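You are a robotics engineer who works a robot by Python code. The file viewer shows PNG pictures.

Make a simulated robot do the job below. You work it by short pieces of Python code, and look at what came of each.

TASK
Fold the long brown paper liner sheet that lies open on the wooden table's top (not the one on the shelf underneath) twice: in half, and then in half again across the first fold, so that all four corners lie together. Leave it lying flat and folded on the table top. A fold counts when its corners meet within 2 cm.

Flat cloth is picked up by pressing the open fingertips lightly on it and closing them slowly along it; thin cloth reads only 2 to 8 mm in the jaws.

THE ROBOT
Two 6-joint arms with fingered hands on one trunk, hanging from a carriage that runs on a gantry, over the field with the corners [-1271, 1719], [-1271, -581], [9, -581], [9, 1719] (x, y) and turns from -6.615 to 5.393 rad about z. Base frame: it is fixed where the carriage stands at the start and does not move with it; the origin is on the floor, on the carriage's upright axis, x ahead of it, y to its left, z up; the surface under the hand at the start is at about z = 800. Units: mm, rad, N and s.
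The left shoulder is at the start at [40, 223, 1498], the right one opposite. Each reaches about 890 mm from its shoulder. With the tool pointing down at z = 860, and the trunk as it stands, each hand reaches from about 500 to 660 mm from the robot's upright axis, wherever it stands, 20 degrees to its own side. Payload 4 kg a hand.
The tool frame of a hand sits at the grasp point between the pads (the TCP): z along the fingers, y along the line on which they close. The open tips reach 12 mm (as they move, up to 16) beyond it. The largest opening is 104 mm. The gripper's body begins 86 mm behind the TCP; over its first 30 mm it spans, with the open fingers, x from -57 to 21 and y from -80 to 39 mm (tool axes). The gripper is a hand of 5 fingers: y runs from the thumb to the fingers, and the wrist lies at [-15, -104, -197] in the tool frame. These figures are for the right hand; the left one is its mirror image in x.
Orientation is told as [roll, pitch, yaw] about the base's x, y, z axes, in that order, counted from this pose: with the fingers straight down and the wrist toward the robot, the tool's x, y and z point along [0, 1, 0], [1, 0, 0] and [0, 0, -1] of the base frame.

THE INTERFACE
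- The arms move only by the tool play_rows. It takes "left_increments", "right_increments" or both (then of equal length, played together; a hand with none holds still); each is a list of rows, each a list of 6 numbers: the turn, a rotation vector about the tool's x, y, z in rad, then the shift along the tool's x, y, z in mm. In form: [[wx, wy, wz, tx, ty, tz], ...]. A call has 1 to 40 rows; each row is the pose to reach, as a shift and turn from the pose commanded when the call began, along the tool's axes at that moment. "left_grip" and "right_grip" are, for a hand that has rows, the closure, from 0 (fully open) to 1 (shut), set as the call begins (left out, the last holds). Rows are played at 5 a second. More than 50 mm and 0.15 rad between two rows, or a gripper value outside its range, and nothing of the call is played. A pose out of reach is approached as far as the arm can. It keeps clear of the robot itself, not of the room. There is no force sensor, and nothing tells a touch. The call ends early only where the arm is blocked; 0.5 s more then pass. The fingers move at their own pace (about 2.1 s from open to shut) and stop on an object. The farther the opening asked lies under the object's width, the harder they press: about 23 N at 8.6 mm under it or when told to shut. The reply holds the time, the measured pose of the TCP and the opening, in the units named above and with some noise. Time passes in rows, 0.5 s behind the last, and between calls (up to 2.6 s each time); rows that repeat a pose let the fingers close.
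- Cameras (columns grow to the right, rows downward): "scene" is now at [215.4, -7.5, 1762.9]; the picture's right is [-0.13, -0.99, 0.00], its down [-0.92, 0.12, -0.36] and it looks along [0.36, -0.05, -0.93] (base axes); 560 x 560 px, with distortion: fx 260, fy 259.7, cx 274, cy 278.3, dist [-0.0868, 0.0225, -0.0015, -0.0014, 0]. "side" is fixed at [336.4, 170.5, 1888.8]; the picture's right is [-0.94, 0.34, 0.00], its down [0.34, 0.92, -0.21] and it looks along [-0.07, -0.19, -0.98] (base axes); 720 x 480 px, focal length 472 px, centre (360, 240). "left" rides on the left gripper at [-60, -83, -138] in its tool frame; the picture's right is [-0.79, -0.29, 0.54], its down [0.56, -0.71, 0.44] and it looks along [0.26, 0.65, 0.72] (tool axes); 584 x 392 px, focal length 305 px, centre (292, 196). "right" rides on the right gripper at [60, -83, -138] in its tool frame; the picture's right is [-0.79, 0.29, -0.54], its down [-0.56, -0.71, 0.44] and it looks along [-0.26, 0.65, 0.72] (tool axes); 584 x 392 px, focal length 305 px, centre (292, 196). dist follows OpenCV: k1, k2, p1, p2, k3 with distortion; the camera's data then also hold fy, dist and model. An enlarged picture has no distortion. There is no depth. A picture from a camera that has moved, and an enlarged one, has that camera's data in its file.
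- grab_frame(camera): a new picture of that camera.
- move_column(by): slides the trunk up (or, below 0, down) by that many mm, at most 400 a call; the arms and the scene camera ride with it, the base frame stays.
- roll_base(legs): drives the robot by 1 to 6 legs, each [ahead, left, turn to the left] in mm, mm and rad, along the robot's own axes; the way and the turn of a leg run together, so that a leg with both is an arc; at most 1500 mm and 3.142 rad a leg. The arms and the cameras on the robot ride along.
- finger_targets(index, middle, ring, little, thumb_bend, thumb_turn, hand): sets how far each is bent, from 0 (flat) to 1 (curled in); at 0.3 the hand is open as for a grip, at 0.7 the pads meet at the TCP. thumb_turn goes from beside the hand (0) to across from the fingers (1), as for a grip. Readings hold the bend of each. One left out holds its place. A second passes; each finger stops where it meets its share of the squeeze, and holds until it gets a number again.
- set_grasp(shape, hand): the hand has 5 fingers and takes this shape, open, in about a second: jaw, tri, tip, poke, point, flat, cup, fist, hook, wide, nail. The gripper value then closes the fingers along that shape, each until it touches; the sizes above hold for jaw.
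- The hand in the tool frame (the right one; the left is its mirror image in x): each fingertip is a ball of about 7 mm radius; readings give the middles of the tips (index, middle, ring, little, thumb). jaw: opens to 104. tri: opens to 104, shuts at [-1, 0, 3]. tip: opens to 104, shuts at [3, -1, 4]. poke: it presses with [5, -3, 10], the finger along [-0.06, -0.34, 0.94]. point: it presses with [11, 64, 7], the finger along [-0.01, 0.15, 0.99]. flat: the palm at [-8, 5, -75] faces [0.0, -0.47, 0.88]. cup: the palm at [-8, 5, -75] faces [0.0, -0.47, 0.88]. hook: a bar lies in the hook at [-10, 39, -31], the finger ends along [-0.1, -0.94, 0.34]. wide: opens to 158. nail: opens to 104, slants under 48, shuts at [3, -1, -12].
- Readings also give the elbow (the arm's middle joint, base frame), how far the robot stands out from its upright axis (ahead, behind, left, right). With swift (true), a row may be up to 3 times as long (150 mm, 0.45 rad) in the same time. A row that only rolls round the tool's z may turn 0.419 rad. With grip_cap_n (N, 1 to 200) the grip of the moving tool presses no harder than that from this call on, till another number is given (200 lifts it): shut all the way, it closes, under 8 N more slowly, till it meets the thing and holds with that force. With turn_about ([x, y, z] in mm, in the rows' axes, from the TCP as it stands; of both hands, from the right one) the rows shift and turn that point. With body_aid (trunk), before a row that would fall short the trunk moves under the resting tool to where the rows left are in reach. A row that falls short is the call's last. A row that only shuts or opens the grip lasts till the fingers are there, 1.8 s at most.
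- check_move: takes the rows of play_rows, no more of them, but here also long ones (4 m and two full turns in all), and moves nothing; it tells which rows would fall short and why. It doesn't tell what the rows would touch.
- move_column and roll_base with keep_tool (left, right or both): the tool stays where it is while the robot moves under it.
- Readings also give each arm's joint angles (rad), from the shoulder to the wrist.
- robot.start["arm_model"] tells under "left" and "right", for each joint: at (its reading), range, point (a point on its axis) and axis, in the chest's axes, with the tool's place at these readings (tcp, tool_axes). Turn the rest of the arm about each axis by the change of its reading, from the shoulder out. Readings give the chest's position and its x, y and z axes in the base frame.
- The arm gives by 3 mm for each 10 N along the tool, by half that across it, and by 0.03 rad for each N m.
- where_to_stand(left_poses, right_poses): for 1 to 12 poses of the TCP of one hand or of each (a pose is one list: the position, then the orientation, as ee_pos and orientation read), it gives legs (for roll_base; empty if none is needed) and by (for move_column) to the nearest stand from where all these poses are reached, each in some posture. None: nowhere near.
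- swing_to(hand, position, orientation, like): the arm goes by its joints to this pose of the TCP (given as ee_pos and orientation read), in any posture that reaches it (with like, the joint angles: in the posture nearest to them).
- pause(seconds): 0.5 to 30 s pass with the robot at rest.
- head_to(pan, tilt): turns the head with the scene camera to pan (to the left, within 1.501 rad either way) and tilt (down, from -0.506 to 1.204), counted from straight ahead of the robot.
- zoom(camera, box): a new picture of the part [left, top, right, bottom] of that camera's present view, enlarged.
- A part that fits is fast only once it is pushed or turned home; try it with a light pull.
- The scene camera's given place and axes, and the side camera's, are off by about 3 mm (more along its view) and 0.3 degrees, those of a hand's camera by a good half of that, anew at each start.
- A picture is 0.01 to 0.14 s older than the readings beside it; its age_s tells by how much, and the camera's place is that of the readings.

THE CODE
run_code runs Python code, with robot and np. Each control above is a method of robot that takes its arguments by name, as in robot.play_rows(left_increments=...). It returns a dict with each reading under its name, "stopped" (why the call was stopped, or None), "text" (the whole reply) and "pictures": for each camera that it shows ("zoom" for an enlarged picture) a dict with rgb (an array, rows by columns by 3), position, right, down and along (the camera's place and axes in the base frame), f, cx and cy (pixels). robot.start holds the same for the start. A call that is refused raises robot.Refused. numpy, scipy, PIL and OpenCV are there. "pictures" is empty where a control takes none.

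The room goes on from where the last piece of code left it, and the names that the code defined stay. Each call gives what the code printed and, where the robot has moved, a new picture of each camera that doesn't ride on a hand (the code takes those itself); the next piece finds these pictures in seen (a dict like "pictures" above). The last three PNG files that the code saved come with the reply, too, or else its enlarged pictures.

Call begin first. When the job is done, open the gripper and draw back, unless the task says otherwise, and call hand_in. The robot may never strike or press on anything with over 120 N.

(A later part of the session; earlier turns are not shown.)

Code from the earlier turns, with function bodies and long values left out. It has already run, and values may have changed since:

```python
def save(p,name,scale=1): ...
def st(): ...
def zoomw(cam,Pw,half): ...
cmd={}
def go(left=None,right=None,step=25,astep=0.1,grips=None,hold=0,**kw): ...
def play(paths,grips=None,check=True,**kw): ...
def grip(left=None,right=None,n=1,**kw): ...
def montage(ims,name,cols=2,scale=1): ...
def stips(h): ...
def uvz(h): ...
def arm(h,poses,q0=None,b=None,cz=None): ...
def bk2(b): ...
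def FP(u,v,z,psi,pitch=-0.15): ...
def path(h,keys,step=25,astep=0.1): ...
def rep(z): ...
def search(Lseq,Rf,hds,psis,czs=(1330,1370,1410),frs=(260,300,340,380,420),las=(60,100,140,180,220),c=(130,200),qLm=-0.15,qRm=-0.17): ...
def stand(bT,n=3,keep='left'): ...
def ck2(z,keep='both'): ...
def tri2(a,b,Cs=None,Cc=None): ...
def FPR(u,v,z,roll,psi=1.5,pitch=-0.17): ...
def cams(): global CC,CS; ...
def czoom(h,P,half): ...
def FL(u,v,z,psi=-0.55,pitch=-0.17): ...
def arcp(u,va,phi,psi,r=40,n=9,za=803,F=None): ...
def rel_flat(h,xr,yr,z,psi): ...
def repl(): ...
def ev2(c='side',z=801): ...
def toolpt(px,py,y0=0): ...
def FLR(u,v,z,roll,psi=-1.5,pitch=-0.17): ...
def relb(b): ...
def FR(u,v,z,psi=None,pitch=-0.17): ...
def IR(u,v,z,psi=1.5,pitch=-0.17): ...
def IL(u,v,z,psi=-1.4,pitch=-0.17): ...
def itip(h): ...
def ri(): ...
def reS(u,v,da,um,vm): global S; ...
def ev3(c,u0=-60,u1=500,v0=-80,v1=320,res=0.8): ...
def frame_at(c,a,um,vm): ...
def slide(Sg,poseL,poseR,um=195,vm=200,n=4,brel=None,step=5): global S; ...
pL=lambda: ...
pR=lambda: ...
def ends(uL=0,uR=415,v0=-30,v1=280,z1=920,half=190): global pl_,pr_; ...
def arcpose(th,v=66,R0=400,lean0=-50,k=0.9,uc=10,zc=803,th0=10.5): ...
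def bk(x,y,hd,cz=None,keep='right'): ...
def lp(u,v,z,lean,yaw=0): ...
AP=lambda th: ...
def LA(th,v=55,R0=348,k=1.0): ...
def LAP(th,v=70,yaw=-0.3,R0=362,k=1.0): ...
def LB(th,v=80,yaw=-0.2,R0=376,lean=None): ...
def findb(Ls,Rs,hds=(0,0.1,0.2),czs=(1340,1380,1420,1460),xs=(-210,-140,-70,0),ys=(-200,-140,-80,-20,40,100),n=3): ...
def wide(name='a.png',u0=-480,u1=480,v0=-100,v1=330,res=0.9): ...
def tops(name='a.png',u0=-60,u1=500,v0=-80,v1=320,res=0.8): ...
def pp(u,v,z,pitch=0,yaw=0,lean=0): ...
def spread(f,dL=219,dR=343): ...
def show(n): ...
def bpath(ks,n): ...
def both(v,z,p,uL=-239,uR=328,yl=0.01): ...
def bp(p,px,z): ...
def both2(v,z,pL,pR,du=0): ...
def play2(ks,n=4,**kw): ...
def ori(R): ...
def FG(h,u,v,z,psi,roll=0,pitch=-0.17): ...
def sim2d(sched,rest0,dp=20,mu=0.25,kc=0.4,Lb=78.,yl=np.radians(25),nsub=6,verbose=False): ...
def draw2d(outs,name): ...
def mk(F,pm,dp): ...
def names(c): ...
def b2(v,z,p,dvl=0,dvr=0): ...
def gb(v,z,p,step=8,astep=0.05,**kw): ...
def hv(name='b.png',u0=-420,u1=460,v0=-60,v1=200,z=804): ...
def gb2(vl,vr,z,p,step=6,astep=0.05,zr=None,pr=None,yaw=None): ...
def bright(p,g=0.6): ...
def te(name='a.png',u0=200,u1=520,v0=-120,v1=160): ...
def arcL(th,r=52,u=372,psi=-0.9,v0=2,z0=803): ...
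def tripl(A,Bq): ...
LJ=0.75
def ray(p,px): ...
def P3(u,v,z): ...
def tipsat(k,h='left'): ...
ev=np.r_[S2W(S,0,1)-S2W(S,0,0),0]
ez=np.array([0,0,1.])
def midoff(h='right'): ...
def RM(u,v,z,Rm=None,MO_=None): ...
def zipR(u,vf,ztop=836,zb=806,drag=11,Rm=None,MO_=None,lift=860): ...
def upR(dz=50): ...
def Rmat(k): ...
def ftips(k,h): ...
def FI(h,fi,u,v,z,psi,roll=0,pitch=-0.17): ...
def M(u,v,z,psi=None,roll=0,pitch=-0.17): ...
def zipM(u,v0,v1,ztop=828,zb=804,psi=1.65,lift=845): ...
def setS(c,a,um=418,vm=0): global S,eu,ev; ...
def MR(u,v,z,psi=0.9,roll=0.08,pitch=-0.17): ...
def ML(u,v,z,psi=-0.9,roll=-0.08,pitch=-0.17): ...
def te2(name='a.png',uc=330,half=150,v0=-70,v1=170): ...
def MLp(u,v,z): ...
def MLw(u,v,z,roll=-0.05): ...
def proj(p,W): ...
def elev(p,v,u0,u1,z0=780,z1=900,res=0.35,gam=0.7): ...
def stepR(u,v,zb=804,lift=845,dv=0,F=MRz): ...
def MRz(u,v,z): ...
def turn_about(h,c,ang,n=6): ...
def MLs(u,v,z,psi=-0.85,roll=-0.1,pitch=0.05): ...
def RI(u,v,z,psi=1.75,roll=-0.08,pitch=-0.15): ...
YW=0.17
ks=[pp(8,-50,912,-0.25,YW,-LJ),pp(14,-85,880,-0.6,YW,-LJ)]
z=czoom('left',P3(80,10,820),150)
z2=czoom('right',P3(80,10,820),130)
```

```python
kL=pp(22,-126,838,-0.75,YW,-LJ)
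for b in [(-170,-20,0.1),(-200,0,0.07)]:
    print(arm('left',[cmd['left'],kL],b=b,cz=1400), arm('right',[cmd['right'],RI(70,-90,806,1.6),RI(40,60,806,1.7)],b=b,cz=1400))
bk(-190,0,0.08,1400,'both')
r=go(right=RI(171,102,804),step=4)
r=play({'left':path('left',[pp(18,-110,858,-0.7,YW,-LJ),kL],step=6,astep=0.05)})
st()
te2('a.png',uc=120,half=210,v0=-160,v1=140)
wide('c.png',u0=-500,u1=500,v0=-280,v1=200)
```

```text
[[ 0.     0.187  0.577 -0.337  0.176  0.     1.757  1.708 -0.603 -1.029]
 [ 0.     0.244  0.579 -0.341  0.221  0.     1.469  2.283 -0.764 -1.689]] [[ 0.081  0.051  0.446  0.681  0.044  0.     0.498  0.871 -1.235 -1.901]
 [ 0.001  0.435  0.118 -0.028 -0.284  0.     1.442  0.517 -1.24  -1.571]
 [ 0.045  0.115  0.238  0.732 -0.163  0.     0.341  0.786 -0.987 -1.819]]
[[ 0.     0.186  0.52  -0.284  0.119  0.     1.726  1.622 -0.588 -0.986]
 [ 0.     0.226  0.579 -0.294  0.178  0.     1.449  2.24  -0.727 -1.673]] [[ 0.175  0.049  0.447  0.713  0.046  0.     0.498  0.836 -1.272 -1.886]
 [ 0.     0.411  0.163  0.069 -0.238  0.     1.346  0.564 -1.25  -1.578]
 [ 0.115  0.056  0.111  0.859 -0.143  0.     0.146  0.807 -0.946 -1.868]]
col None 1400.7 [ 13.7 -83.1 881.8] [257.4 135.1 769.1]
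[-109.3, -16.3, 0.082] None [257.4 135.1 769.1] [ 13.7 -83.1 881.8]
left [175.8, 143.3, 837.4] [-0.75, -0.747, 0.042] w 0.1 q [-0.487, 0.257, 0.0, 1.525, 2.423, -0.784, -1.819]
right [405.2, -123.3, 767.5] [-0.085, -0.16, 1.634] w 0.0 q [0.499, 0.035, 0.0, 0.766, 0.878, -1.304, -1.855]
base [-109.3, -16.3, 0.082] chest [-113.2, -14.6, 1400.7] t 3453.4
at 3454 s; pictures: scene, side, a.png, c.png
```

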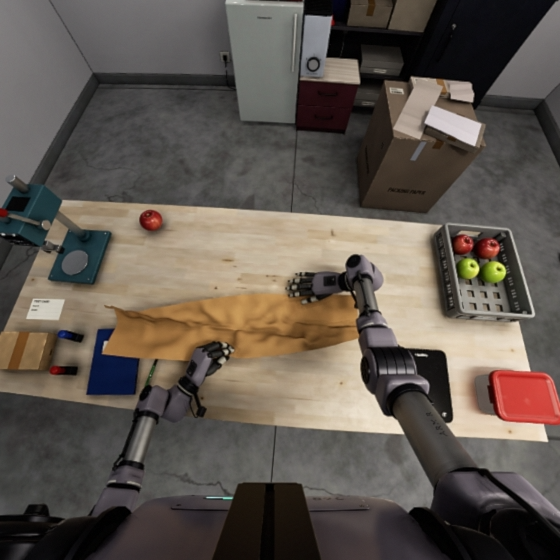

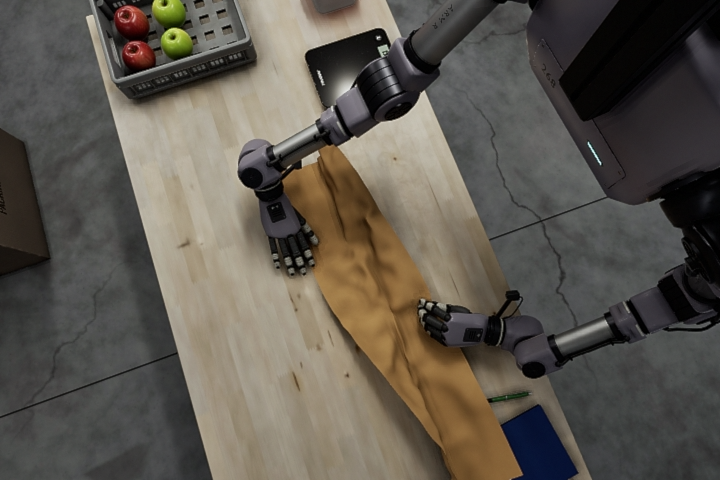

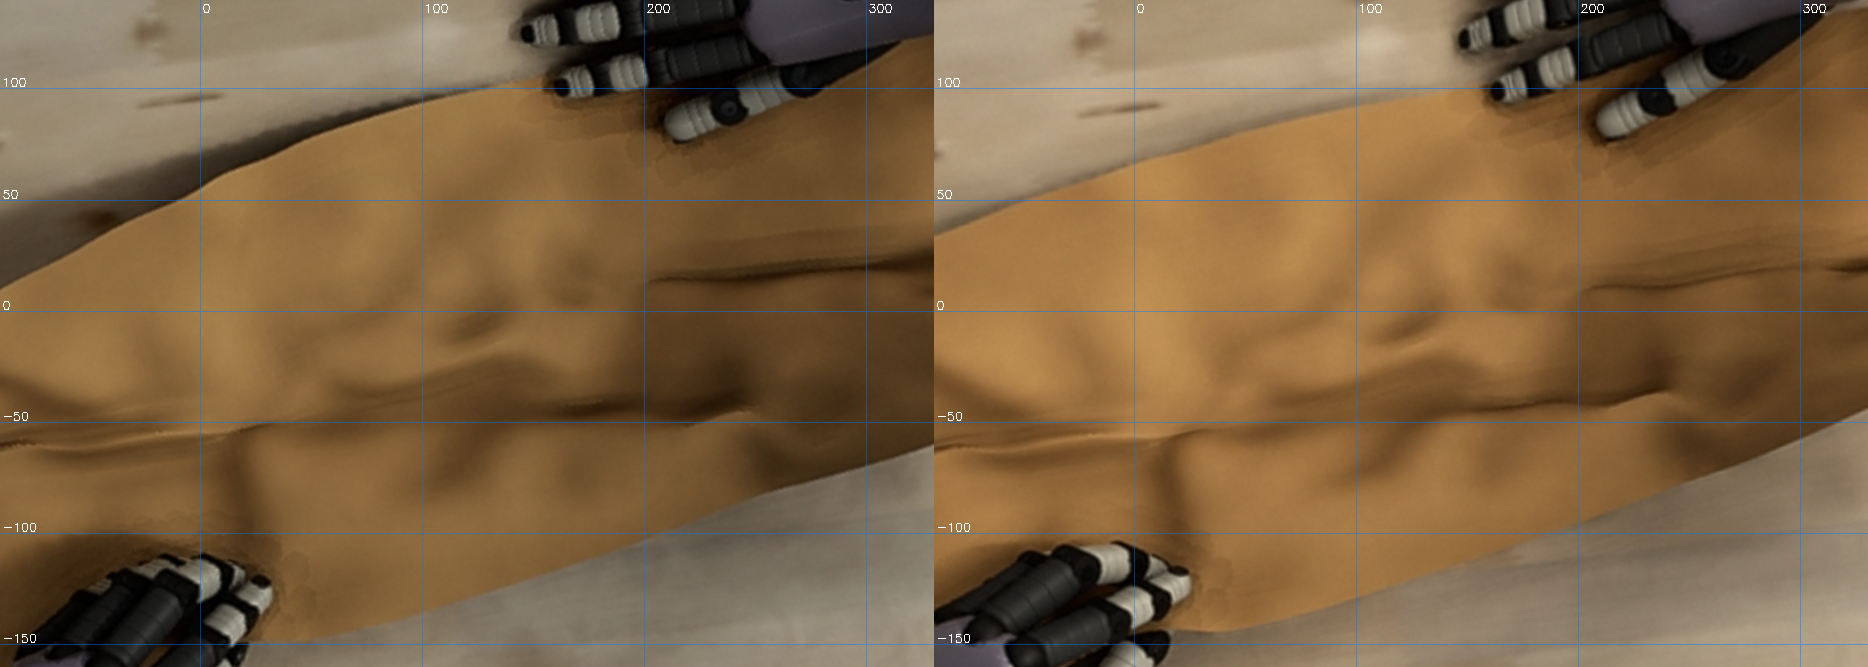

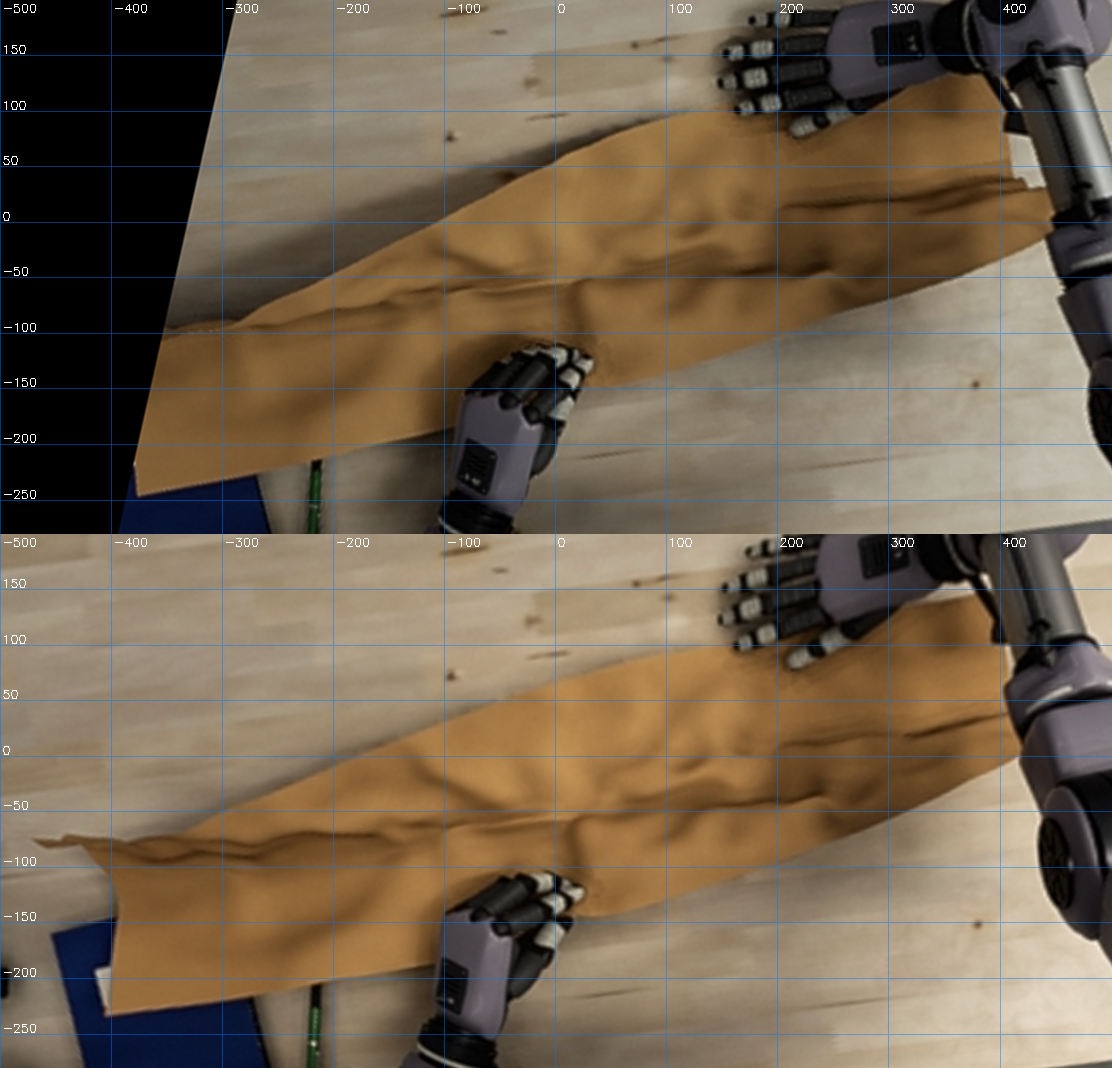

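```python
r=go(left=(cmd['left'][0]+ez*12+ev*4,cmd['left'][1]),step=6)
ks=turn_about('left',P3(171,102,806),-0.24,14)
print(arm('left',ks[-1:]))
r=play({'left':ks})
st(); print(uvz('left'))
wide('c.png',u0=-500,u1=500,v0=-240,v1=240)
```

```text
[[ 0.     0.289  0.613 -0.267  0.375  0.     1.404  2.249 -0.98  -1.551]]
left [229.0, 186.0, 850.6] [-0.749, -0.753, -0.198] w 0.1 q [-0.262, 0.372, 0.0, 1.403, 2.248, -0.976, -1.55]
right [405.5, -123.8, 767.7] [-0.084, -0.161, 1.636] w 0.0 q [0.499, 0.037, 0.0, 0.764, 0.881, -1.304, -1.857]
base [-109.3, -16.3, 0.082] chest [-113.3, -14.7, 1400.7] t 3458.7
[-27.  -80.2 850. ]
at 3460 s; pictures: scene, side, c.png
```

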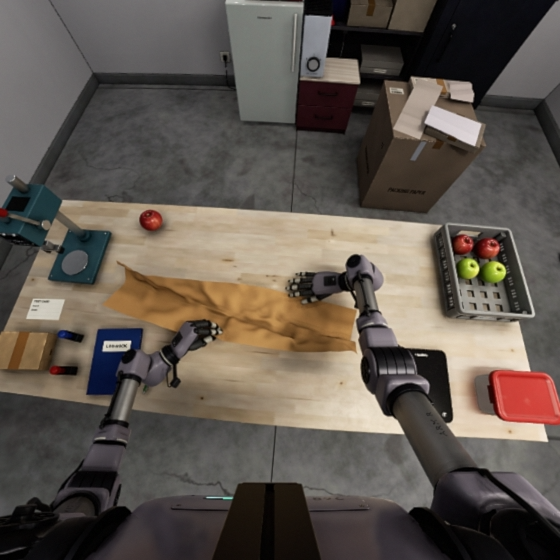

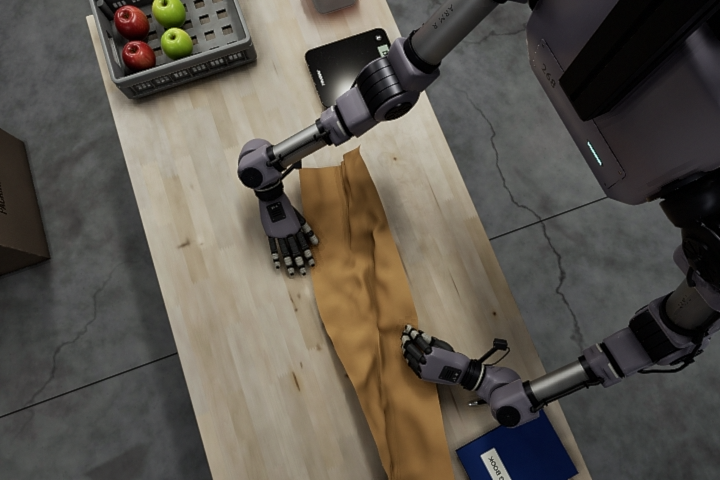

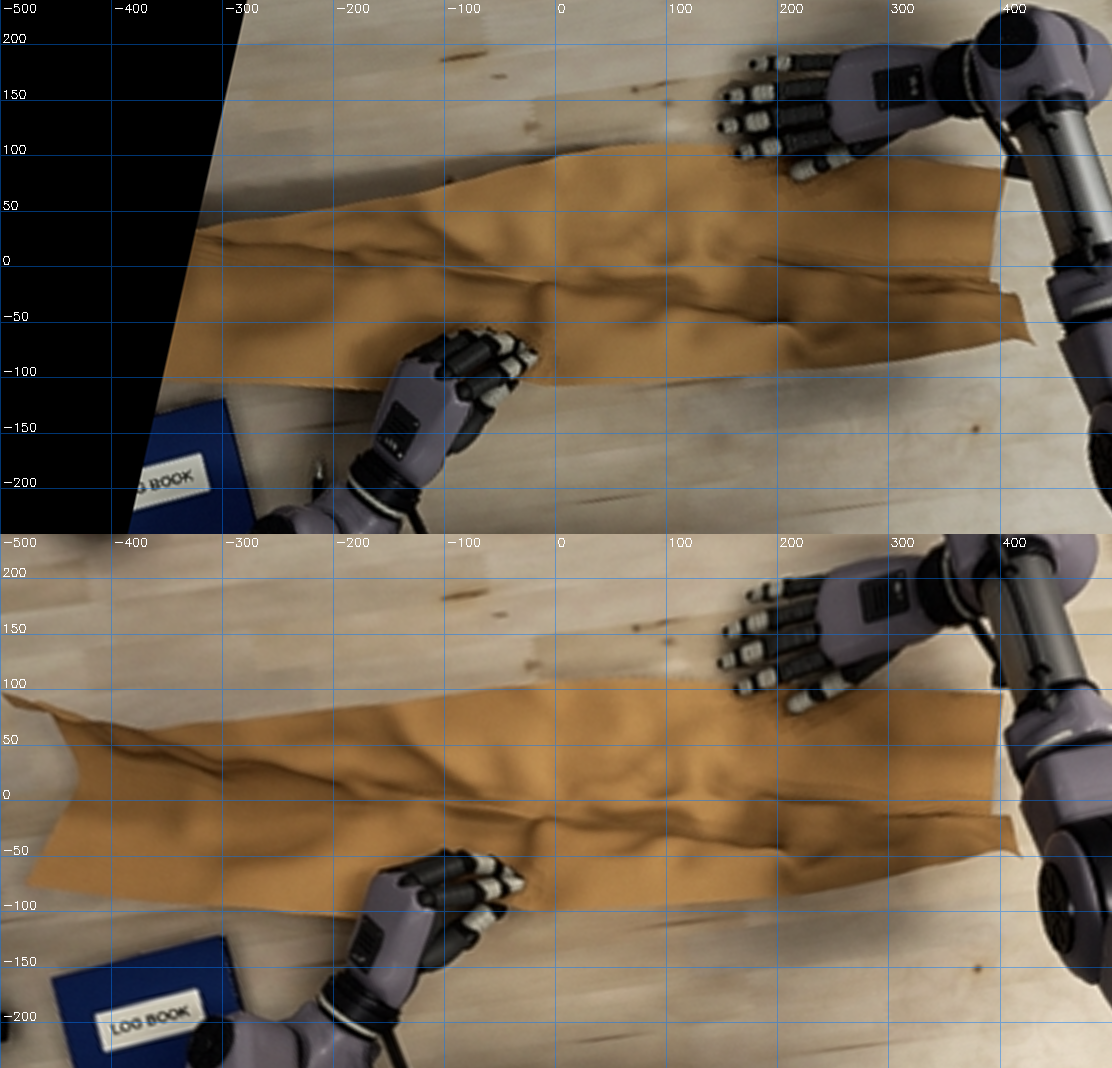

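```python
r=play({'right':path('right',[RI(171,102,850),RI(200,60,950,1.55)],step=15)})
def RX(u,v,z,fi=1,psi=1.5,roll=0.04,pitch=-0.17): return FI('right',fi,u,v,z,psi,roll,pitch)
def LX(u,v,z,fi=1,psi=-1.5,roll=-0.04,pitch=-0.17): return FI('left',fi,u,v,z,psi,roll,pitch)
print(ftips(RX(60,-60,805),'right').round(0))
Ls=[cmd['left'],LX(-20,-80,806),LX(120,-80,806)]
Rs=[RX(50,-60,806),RX(40,90,806),RX(180,90,806)]
res=findb(Ls,Rs,hds=(-0.13,0.0,0.13),czs=(1380,1400),xs=(-210,-170,-130,-90),ys=(20,60,100,140),n=5)
wide('c.png',u0=-500,u1=500,v0=-240,v1=240)
```

```text
[[  69.  -85.  808.]
 [  60.  -60.  805.]
 [  72.  -37.  807.]
 [  98.  -14.  813.]
 [ 110. -112.  825.]]
(-0.04, 0.13, 1380, -210, 20, [0.0, 0.17, 0.26, -0.14, 0.79, 1041.98, -0.97], [0.0, 0.11, 0.24, -0.16, 0.61, 1041.77, -1.1])
(-0.06, 0.13, 1400, -170, 20, [0.0, 0.22, 0.27, -0.13, 0.95, 1062.34, -0.99], [0.0, 0.2, 0.22, -0.18, 0.84, 1060.13, -1.13])
(-0.07, 0.0, 1400, -170, 60, [0.0, 0.25, 0.29, -0.11, 1.19, 1062.26, -0.86], [0.0, 0.08, 0.22, -0.18, 0.53, 1061.92, -1.11])
(-0.07, 0.13, 1380, -170, 20, [0.0, 0.27, 0.26, -0.14, 1.08, 1043.35, -0.95], [0.0, 0.26, 0.21, -0.19, 0.98, 1040.84, -1.2])
(-0.08, -0.13, 1400, -130, 100, [0.0, 0.25, 0.29, -0.12, 1.5, 1054.57, -0.75], [0.0, 0.12, 0.2, -0.2, 0.64, 1062.01, -1.22])
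at 3464 s; pictures: scene, side, c.png
```

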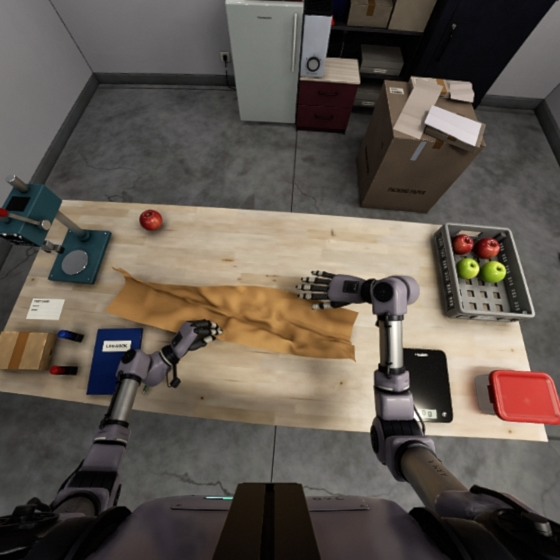

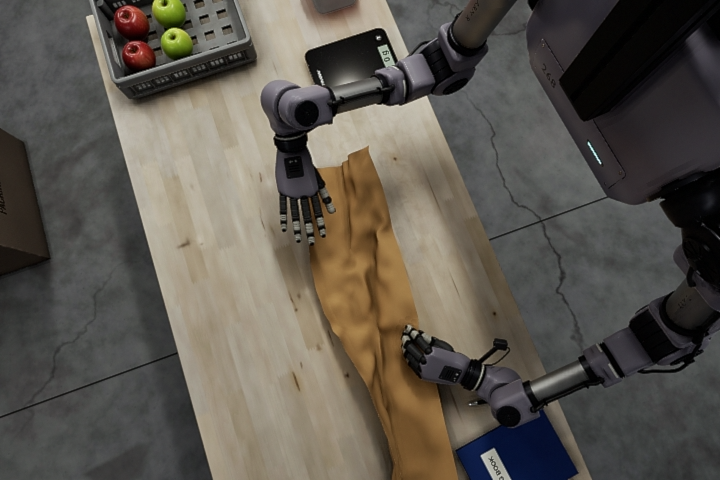

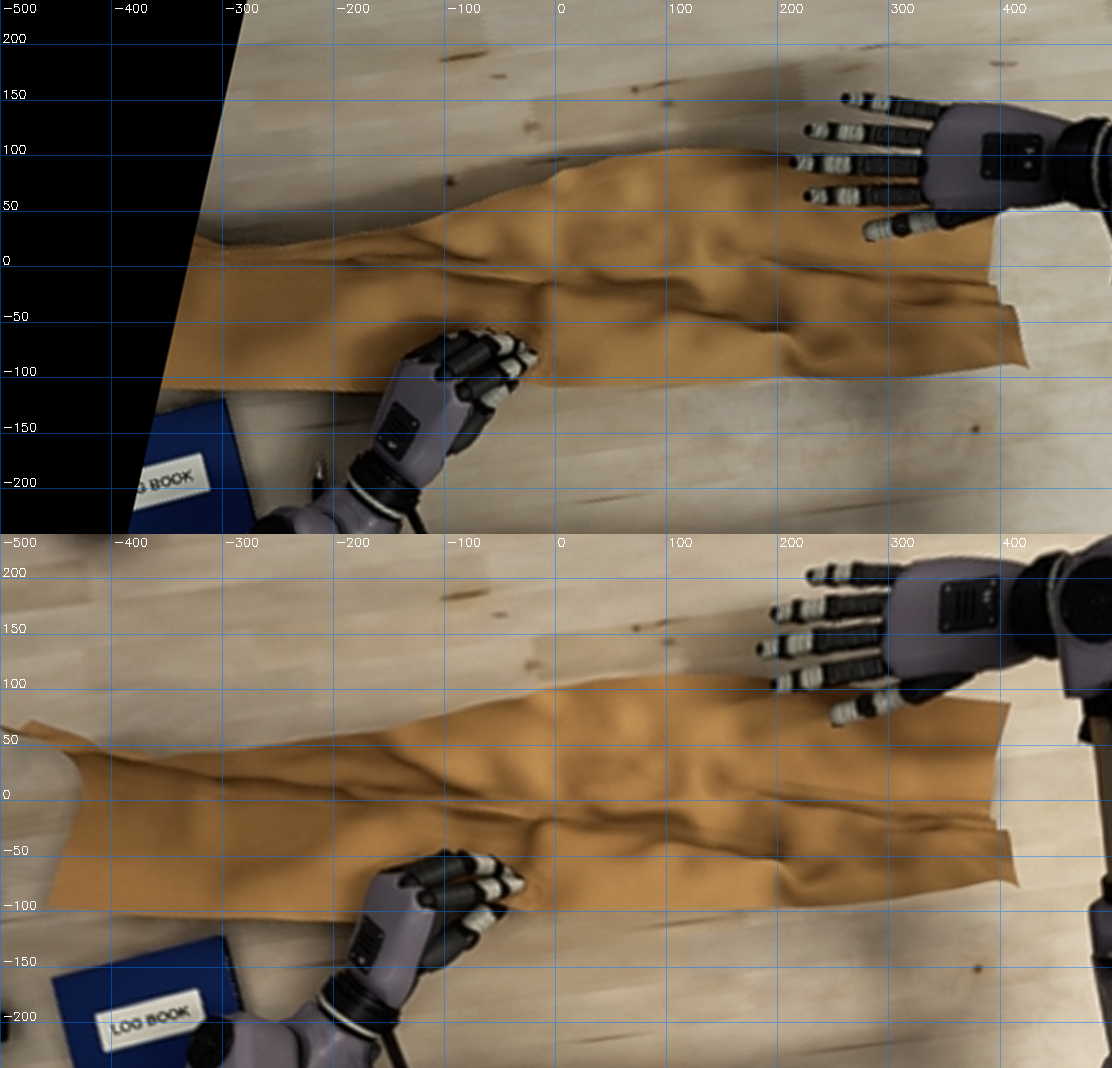

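```python
r=go(right=RX(260,40,980),step=25)
bk(-180,45,0.07,1390,'left')
st()
kL=pp(-27,-84,838,-0.8,-0.07,-LJ)
r=go(left=kL,step=5)
ks=[RX(60,50,930),RX(10,45,880),RX(10,47,850),RX(10,60,825),RX(10,72,806)]
print(arm('right',ks))
r=play({'right':path('right',ks[:2],step=25)})
r=play({'right':path('right',ks[2:],step=6)})
te2('a.png',uc=0,half=210,v0=-140,v1=160)
```

```text
col None 1391.8 [-28.1 -77.9 850.1] [313.6 -59.4 932. ]
[-181.3, 46.2, 0.071] None [313.6 -59.4 932. ] [-28.1 -77.9 850.1]
left [228.7, 185.9, 850.0] [-0.748, -0.753, -0.201] w 0.1 q [-0.133, 0.204, 0.0, 1.405, 2.002, -0.909, -1.415]
right [202.7, -155.4, 932.0] [0.037, -0.17, 1.349] w 0.0 q [-0.124, 0.449, 0.0, 2.047, 1.185, -1.468, -0.983]
base [-181.3, 46.2, 0.071] chest [-182.2, 47.3, 1391.8] t 3472.3
[[ 0.     0.451  0.313  0.253 -0.089  0.     1.557  0.699 -1.568 -1.182]
 [ 0.     0.399  0.213  0.285 -0.188  0.     1.336  0.609 -1.407 -1.284]
 [ 0.     0.353  0.23   0.314 -0.172  0.     1.203  0.639 -1.322 -1.347]
 [ 0.     0.278  0.253  0.393 -0.149  0.     1.008  0.687 -1.23  -1.421]
 [ 0.     0.192  0.271  0.489 -0.131  0.     0.795  0.741 -1.141 -1.504]]
at 3482 s; pictures: scene, side, a.png
```

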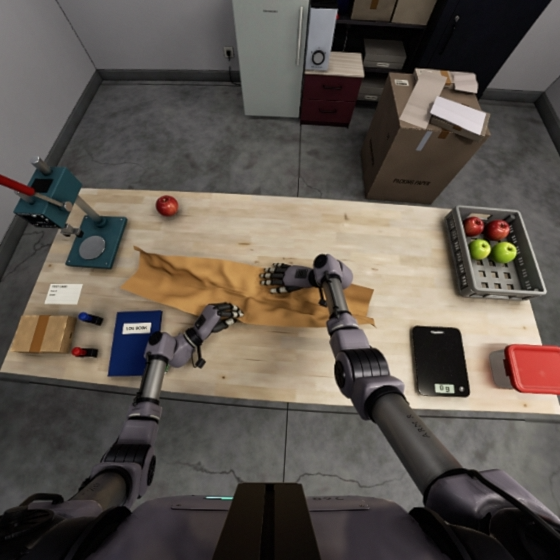

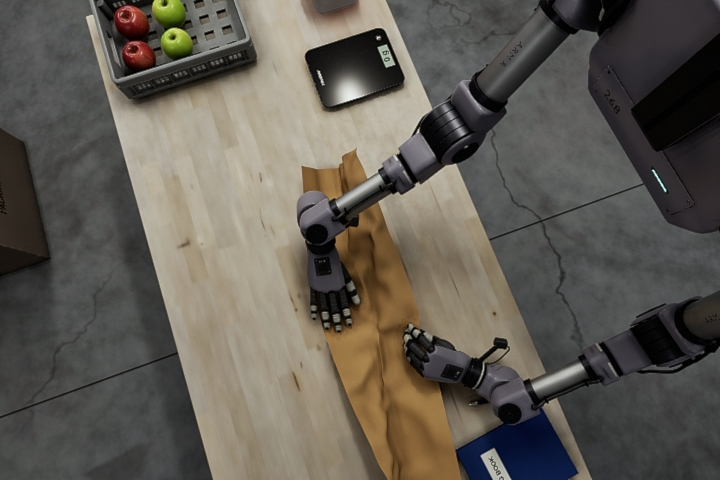

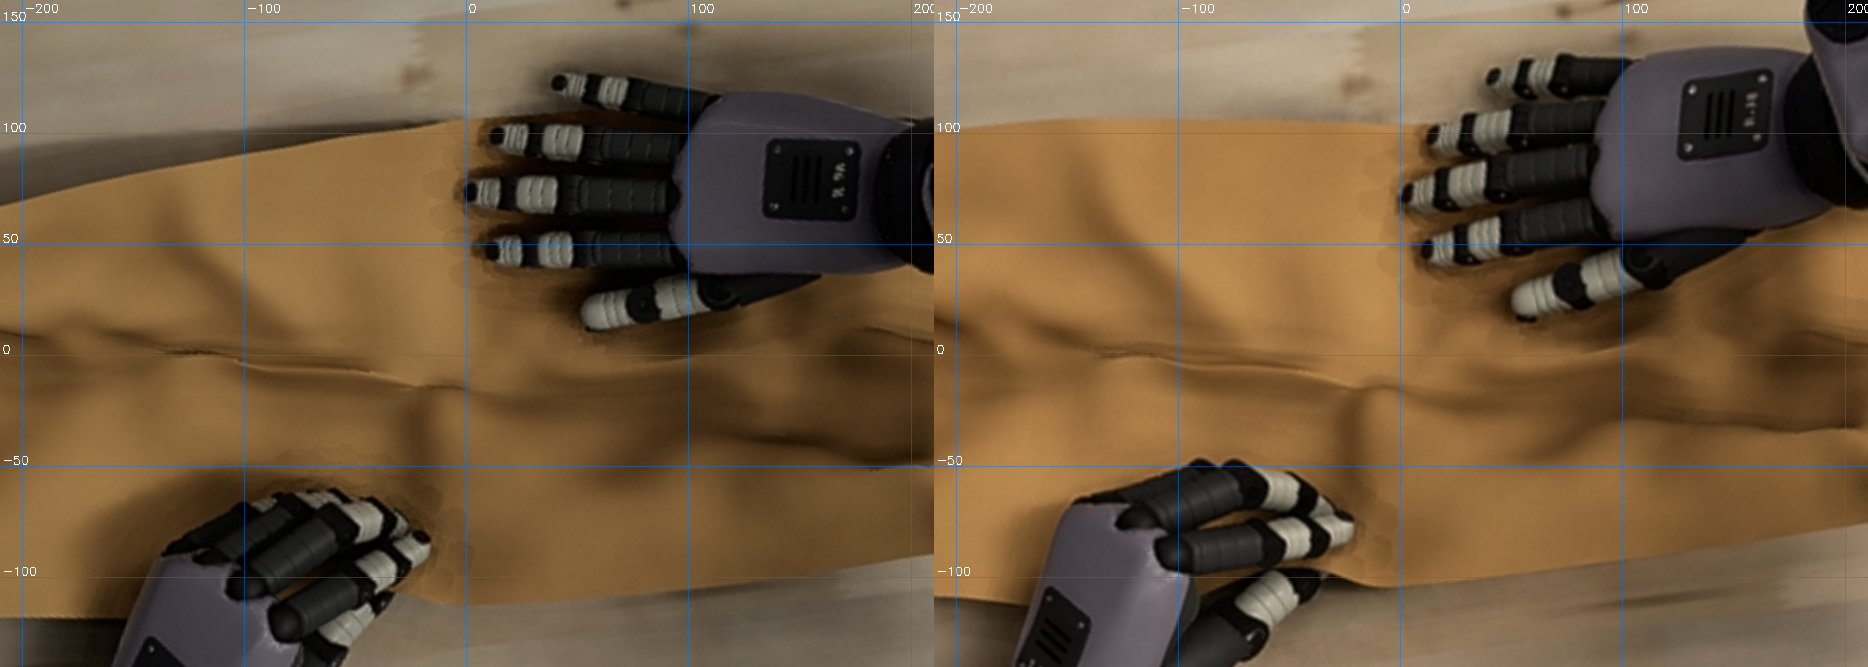

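```python
r=go(right=RX(10,72,804),step=3)
r=play({'right':path('right',[RX(10,82,804)],step=3)})
te2('b.png',uc=0,half=210,v0=-140,v1=160)
r=play({'right':path('right',[RX(10,92,804)],step=3)})
print(stips('right'),stips('left'))
te2('a.png',uc=0,half=210,v0=-140,v1=160)
```

```text
[[18.0, 64.0, 811.0], [9.0, 89.0, 807.0], [20.0, 113.0, 809.0], [46.0, 137.0, 815.0], [60.0, 37.0, 827.0]] [[-20.0, -82.0, 840.0], [-30.0, -74.0, 832.0], [-45.0, -69.0, 825.0], [-65.0, -66.0, 824.0], [-25.0, -88.0, 828.0]]
at 3487 s; pictures: scene, side, b.png, a.png
```

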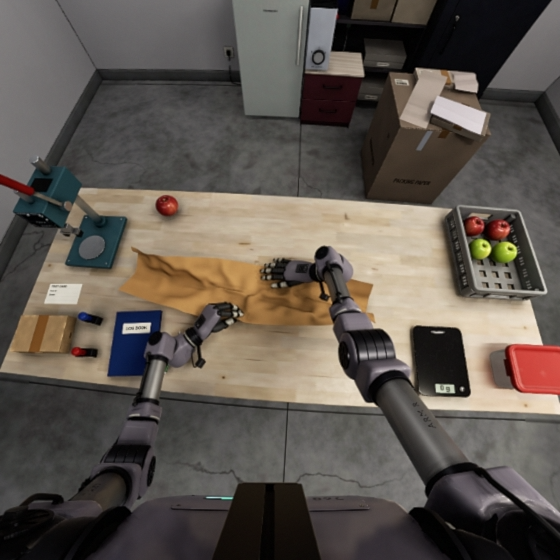

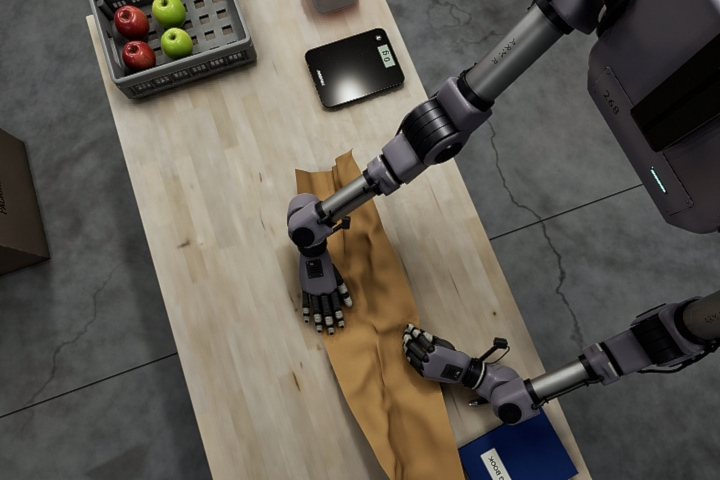

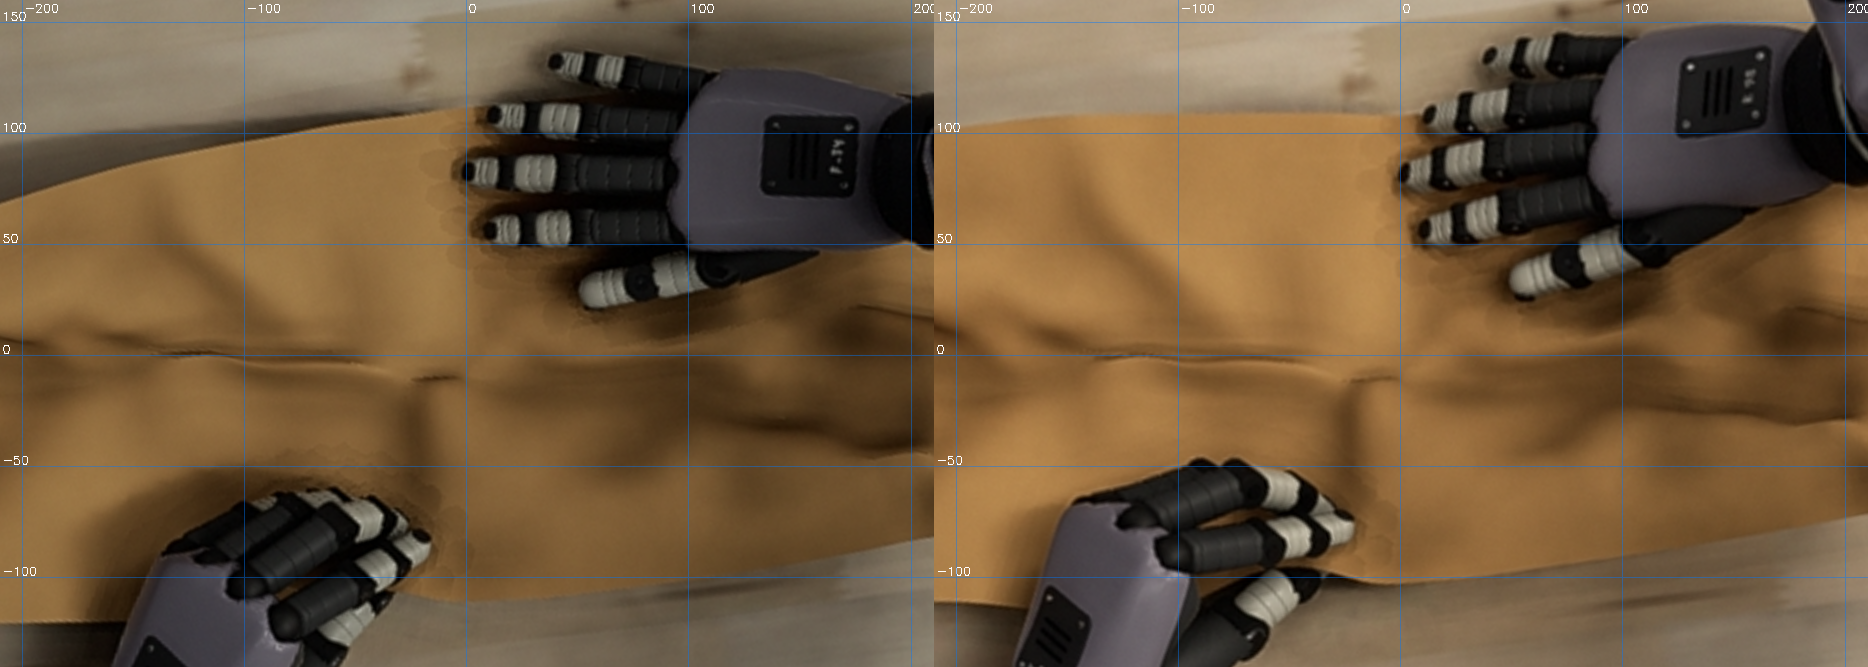

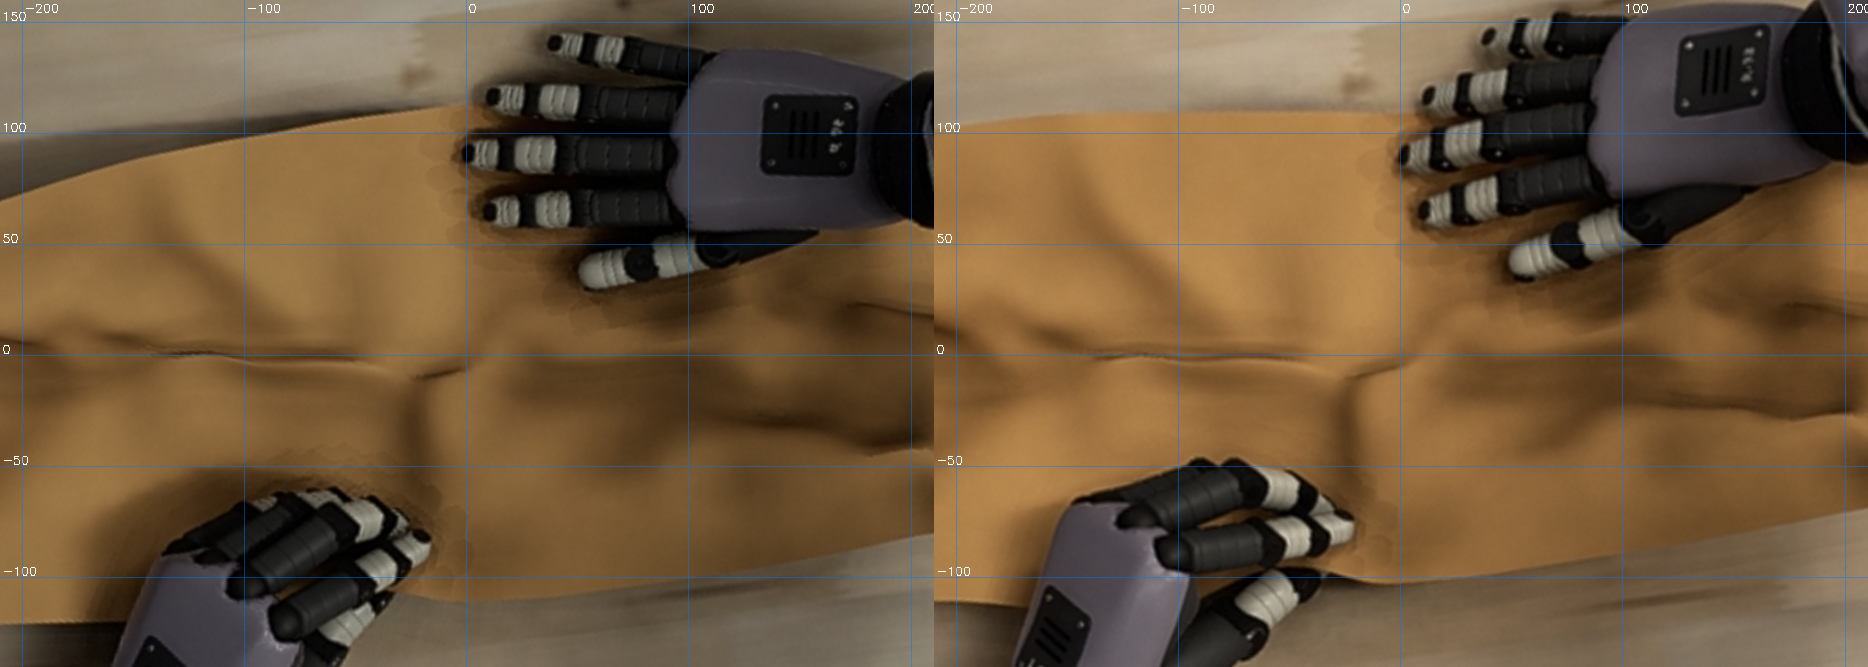

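```python
a=zoomw('side',P3(-50,-5,815),110); b=zoomw('scene',P3(-50,-5,815),110)
c=czoom('right',P3(-50,-5,815),110); d=czoom('left',P3(-20,-5,815),110)
save(a,'a.png',1.5); save(b,'b.png',1.5); montage([c['rgb'],d['rgb']],'c.png',2)
```

```text
at 3487 s; pictures: a.png, b.png, c.png
```

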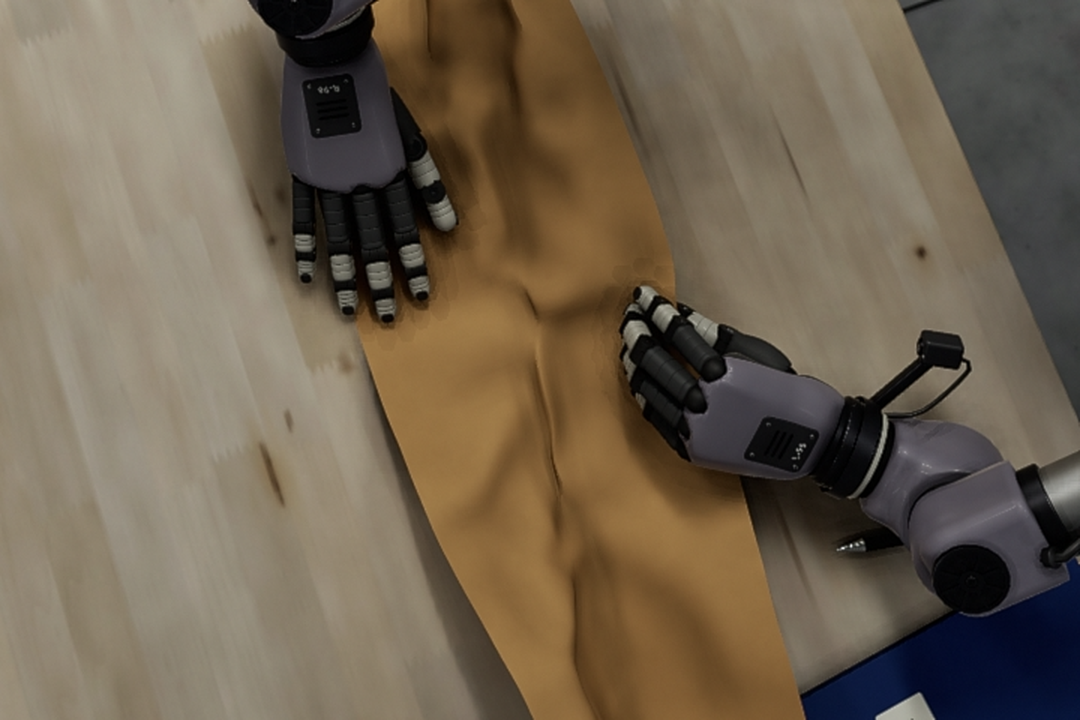

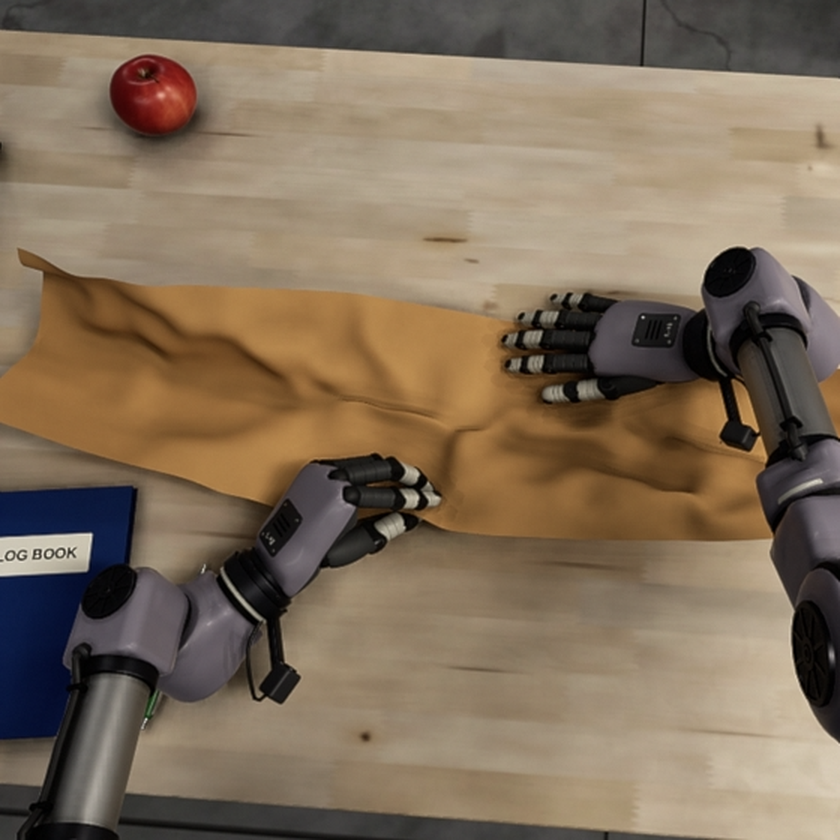

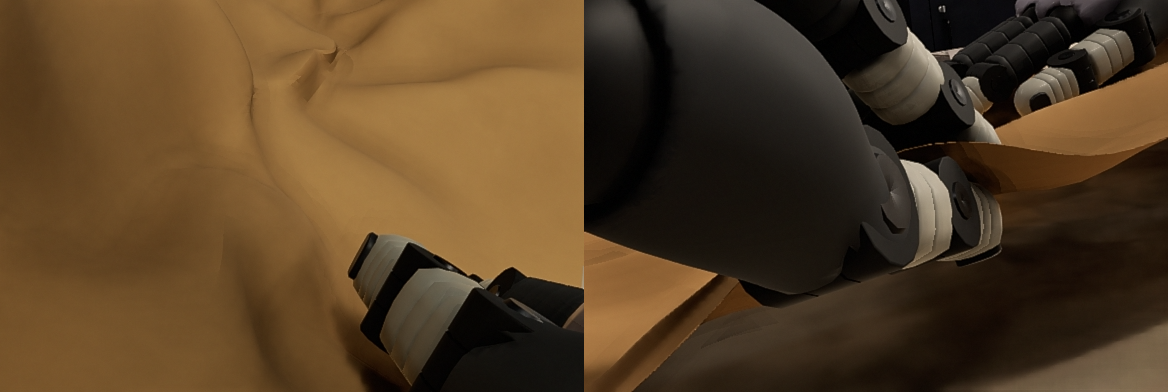

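```python
r=go(right=RX(10,89,797),step=3)
print(stips('right'))
r=play({'left':path('left',[pp(-27,-92,838,-0.8,-0.07,-LJ)],step=2)})
print(uvz('left'),stips('left'),stips('right'))
te2('b.png',uc=0,half=210,v0=-150,v1=150)
r=play({'left':path('left',[pp(-27,-101,838,-0.8,-0.07,-LJ)],step=2)})
print(uvz('left'),stips('left'),stips('right'))
te2('a.png',uc=0,half=210,v0=-150,v1=150)
c=czoom('right',P3(-50,-5,815),110); d=czoom('left',P3(-20,-80,835),90)
montage([c['rgb'],d['rgb']],'c.png',2)
```

```text
[[20.0, 65.0, 808.0], [9.0, 90.0, 807.0], [22.0, 114.0, 807.0], [49.0, 138.0, 811.0], [62.0, 38.0, 822.0]]
[-27. -92. 838.] [[-20.0, -90.0, 840.0], [-30.0, -82.0, 832.0], [-44.0, -75.0, 825.0], [-65.0, -73.0, 824.0], [-25.0, -96.0, 827.0]] [[20.0, 64.0, 808.0], [10.0, 89.0, 806.0], [22.0, 114.0, 808.0], [49.0, 137.0, 813.0], [63.0, 38.0, 824.0]]
[ -27. -101.  838.] [[-19.0, -98.0, 842.0], [-29.0, -89.0, 834.0], [-43.0, -83.0, 827.0], [-64.0, -81.0, 826.0], [-23.0, -103.0, 829.0]] [[19.0, 62.0, 808.0], [8.0, 87.0, 806.0], [19.0, 113.0, 810.0], [47.0, 135.0, 813.0], [61.0, 36.0, 824.0]]
at 3493 s; pictures: scene, side, b.png, a.png, c.png
```

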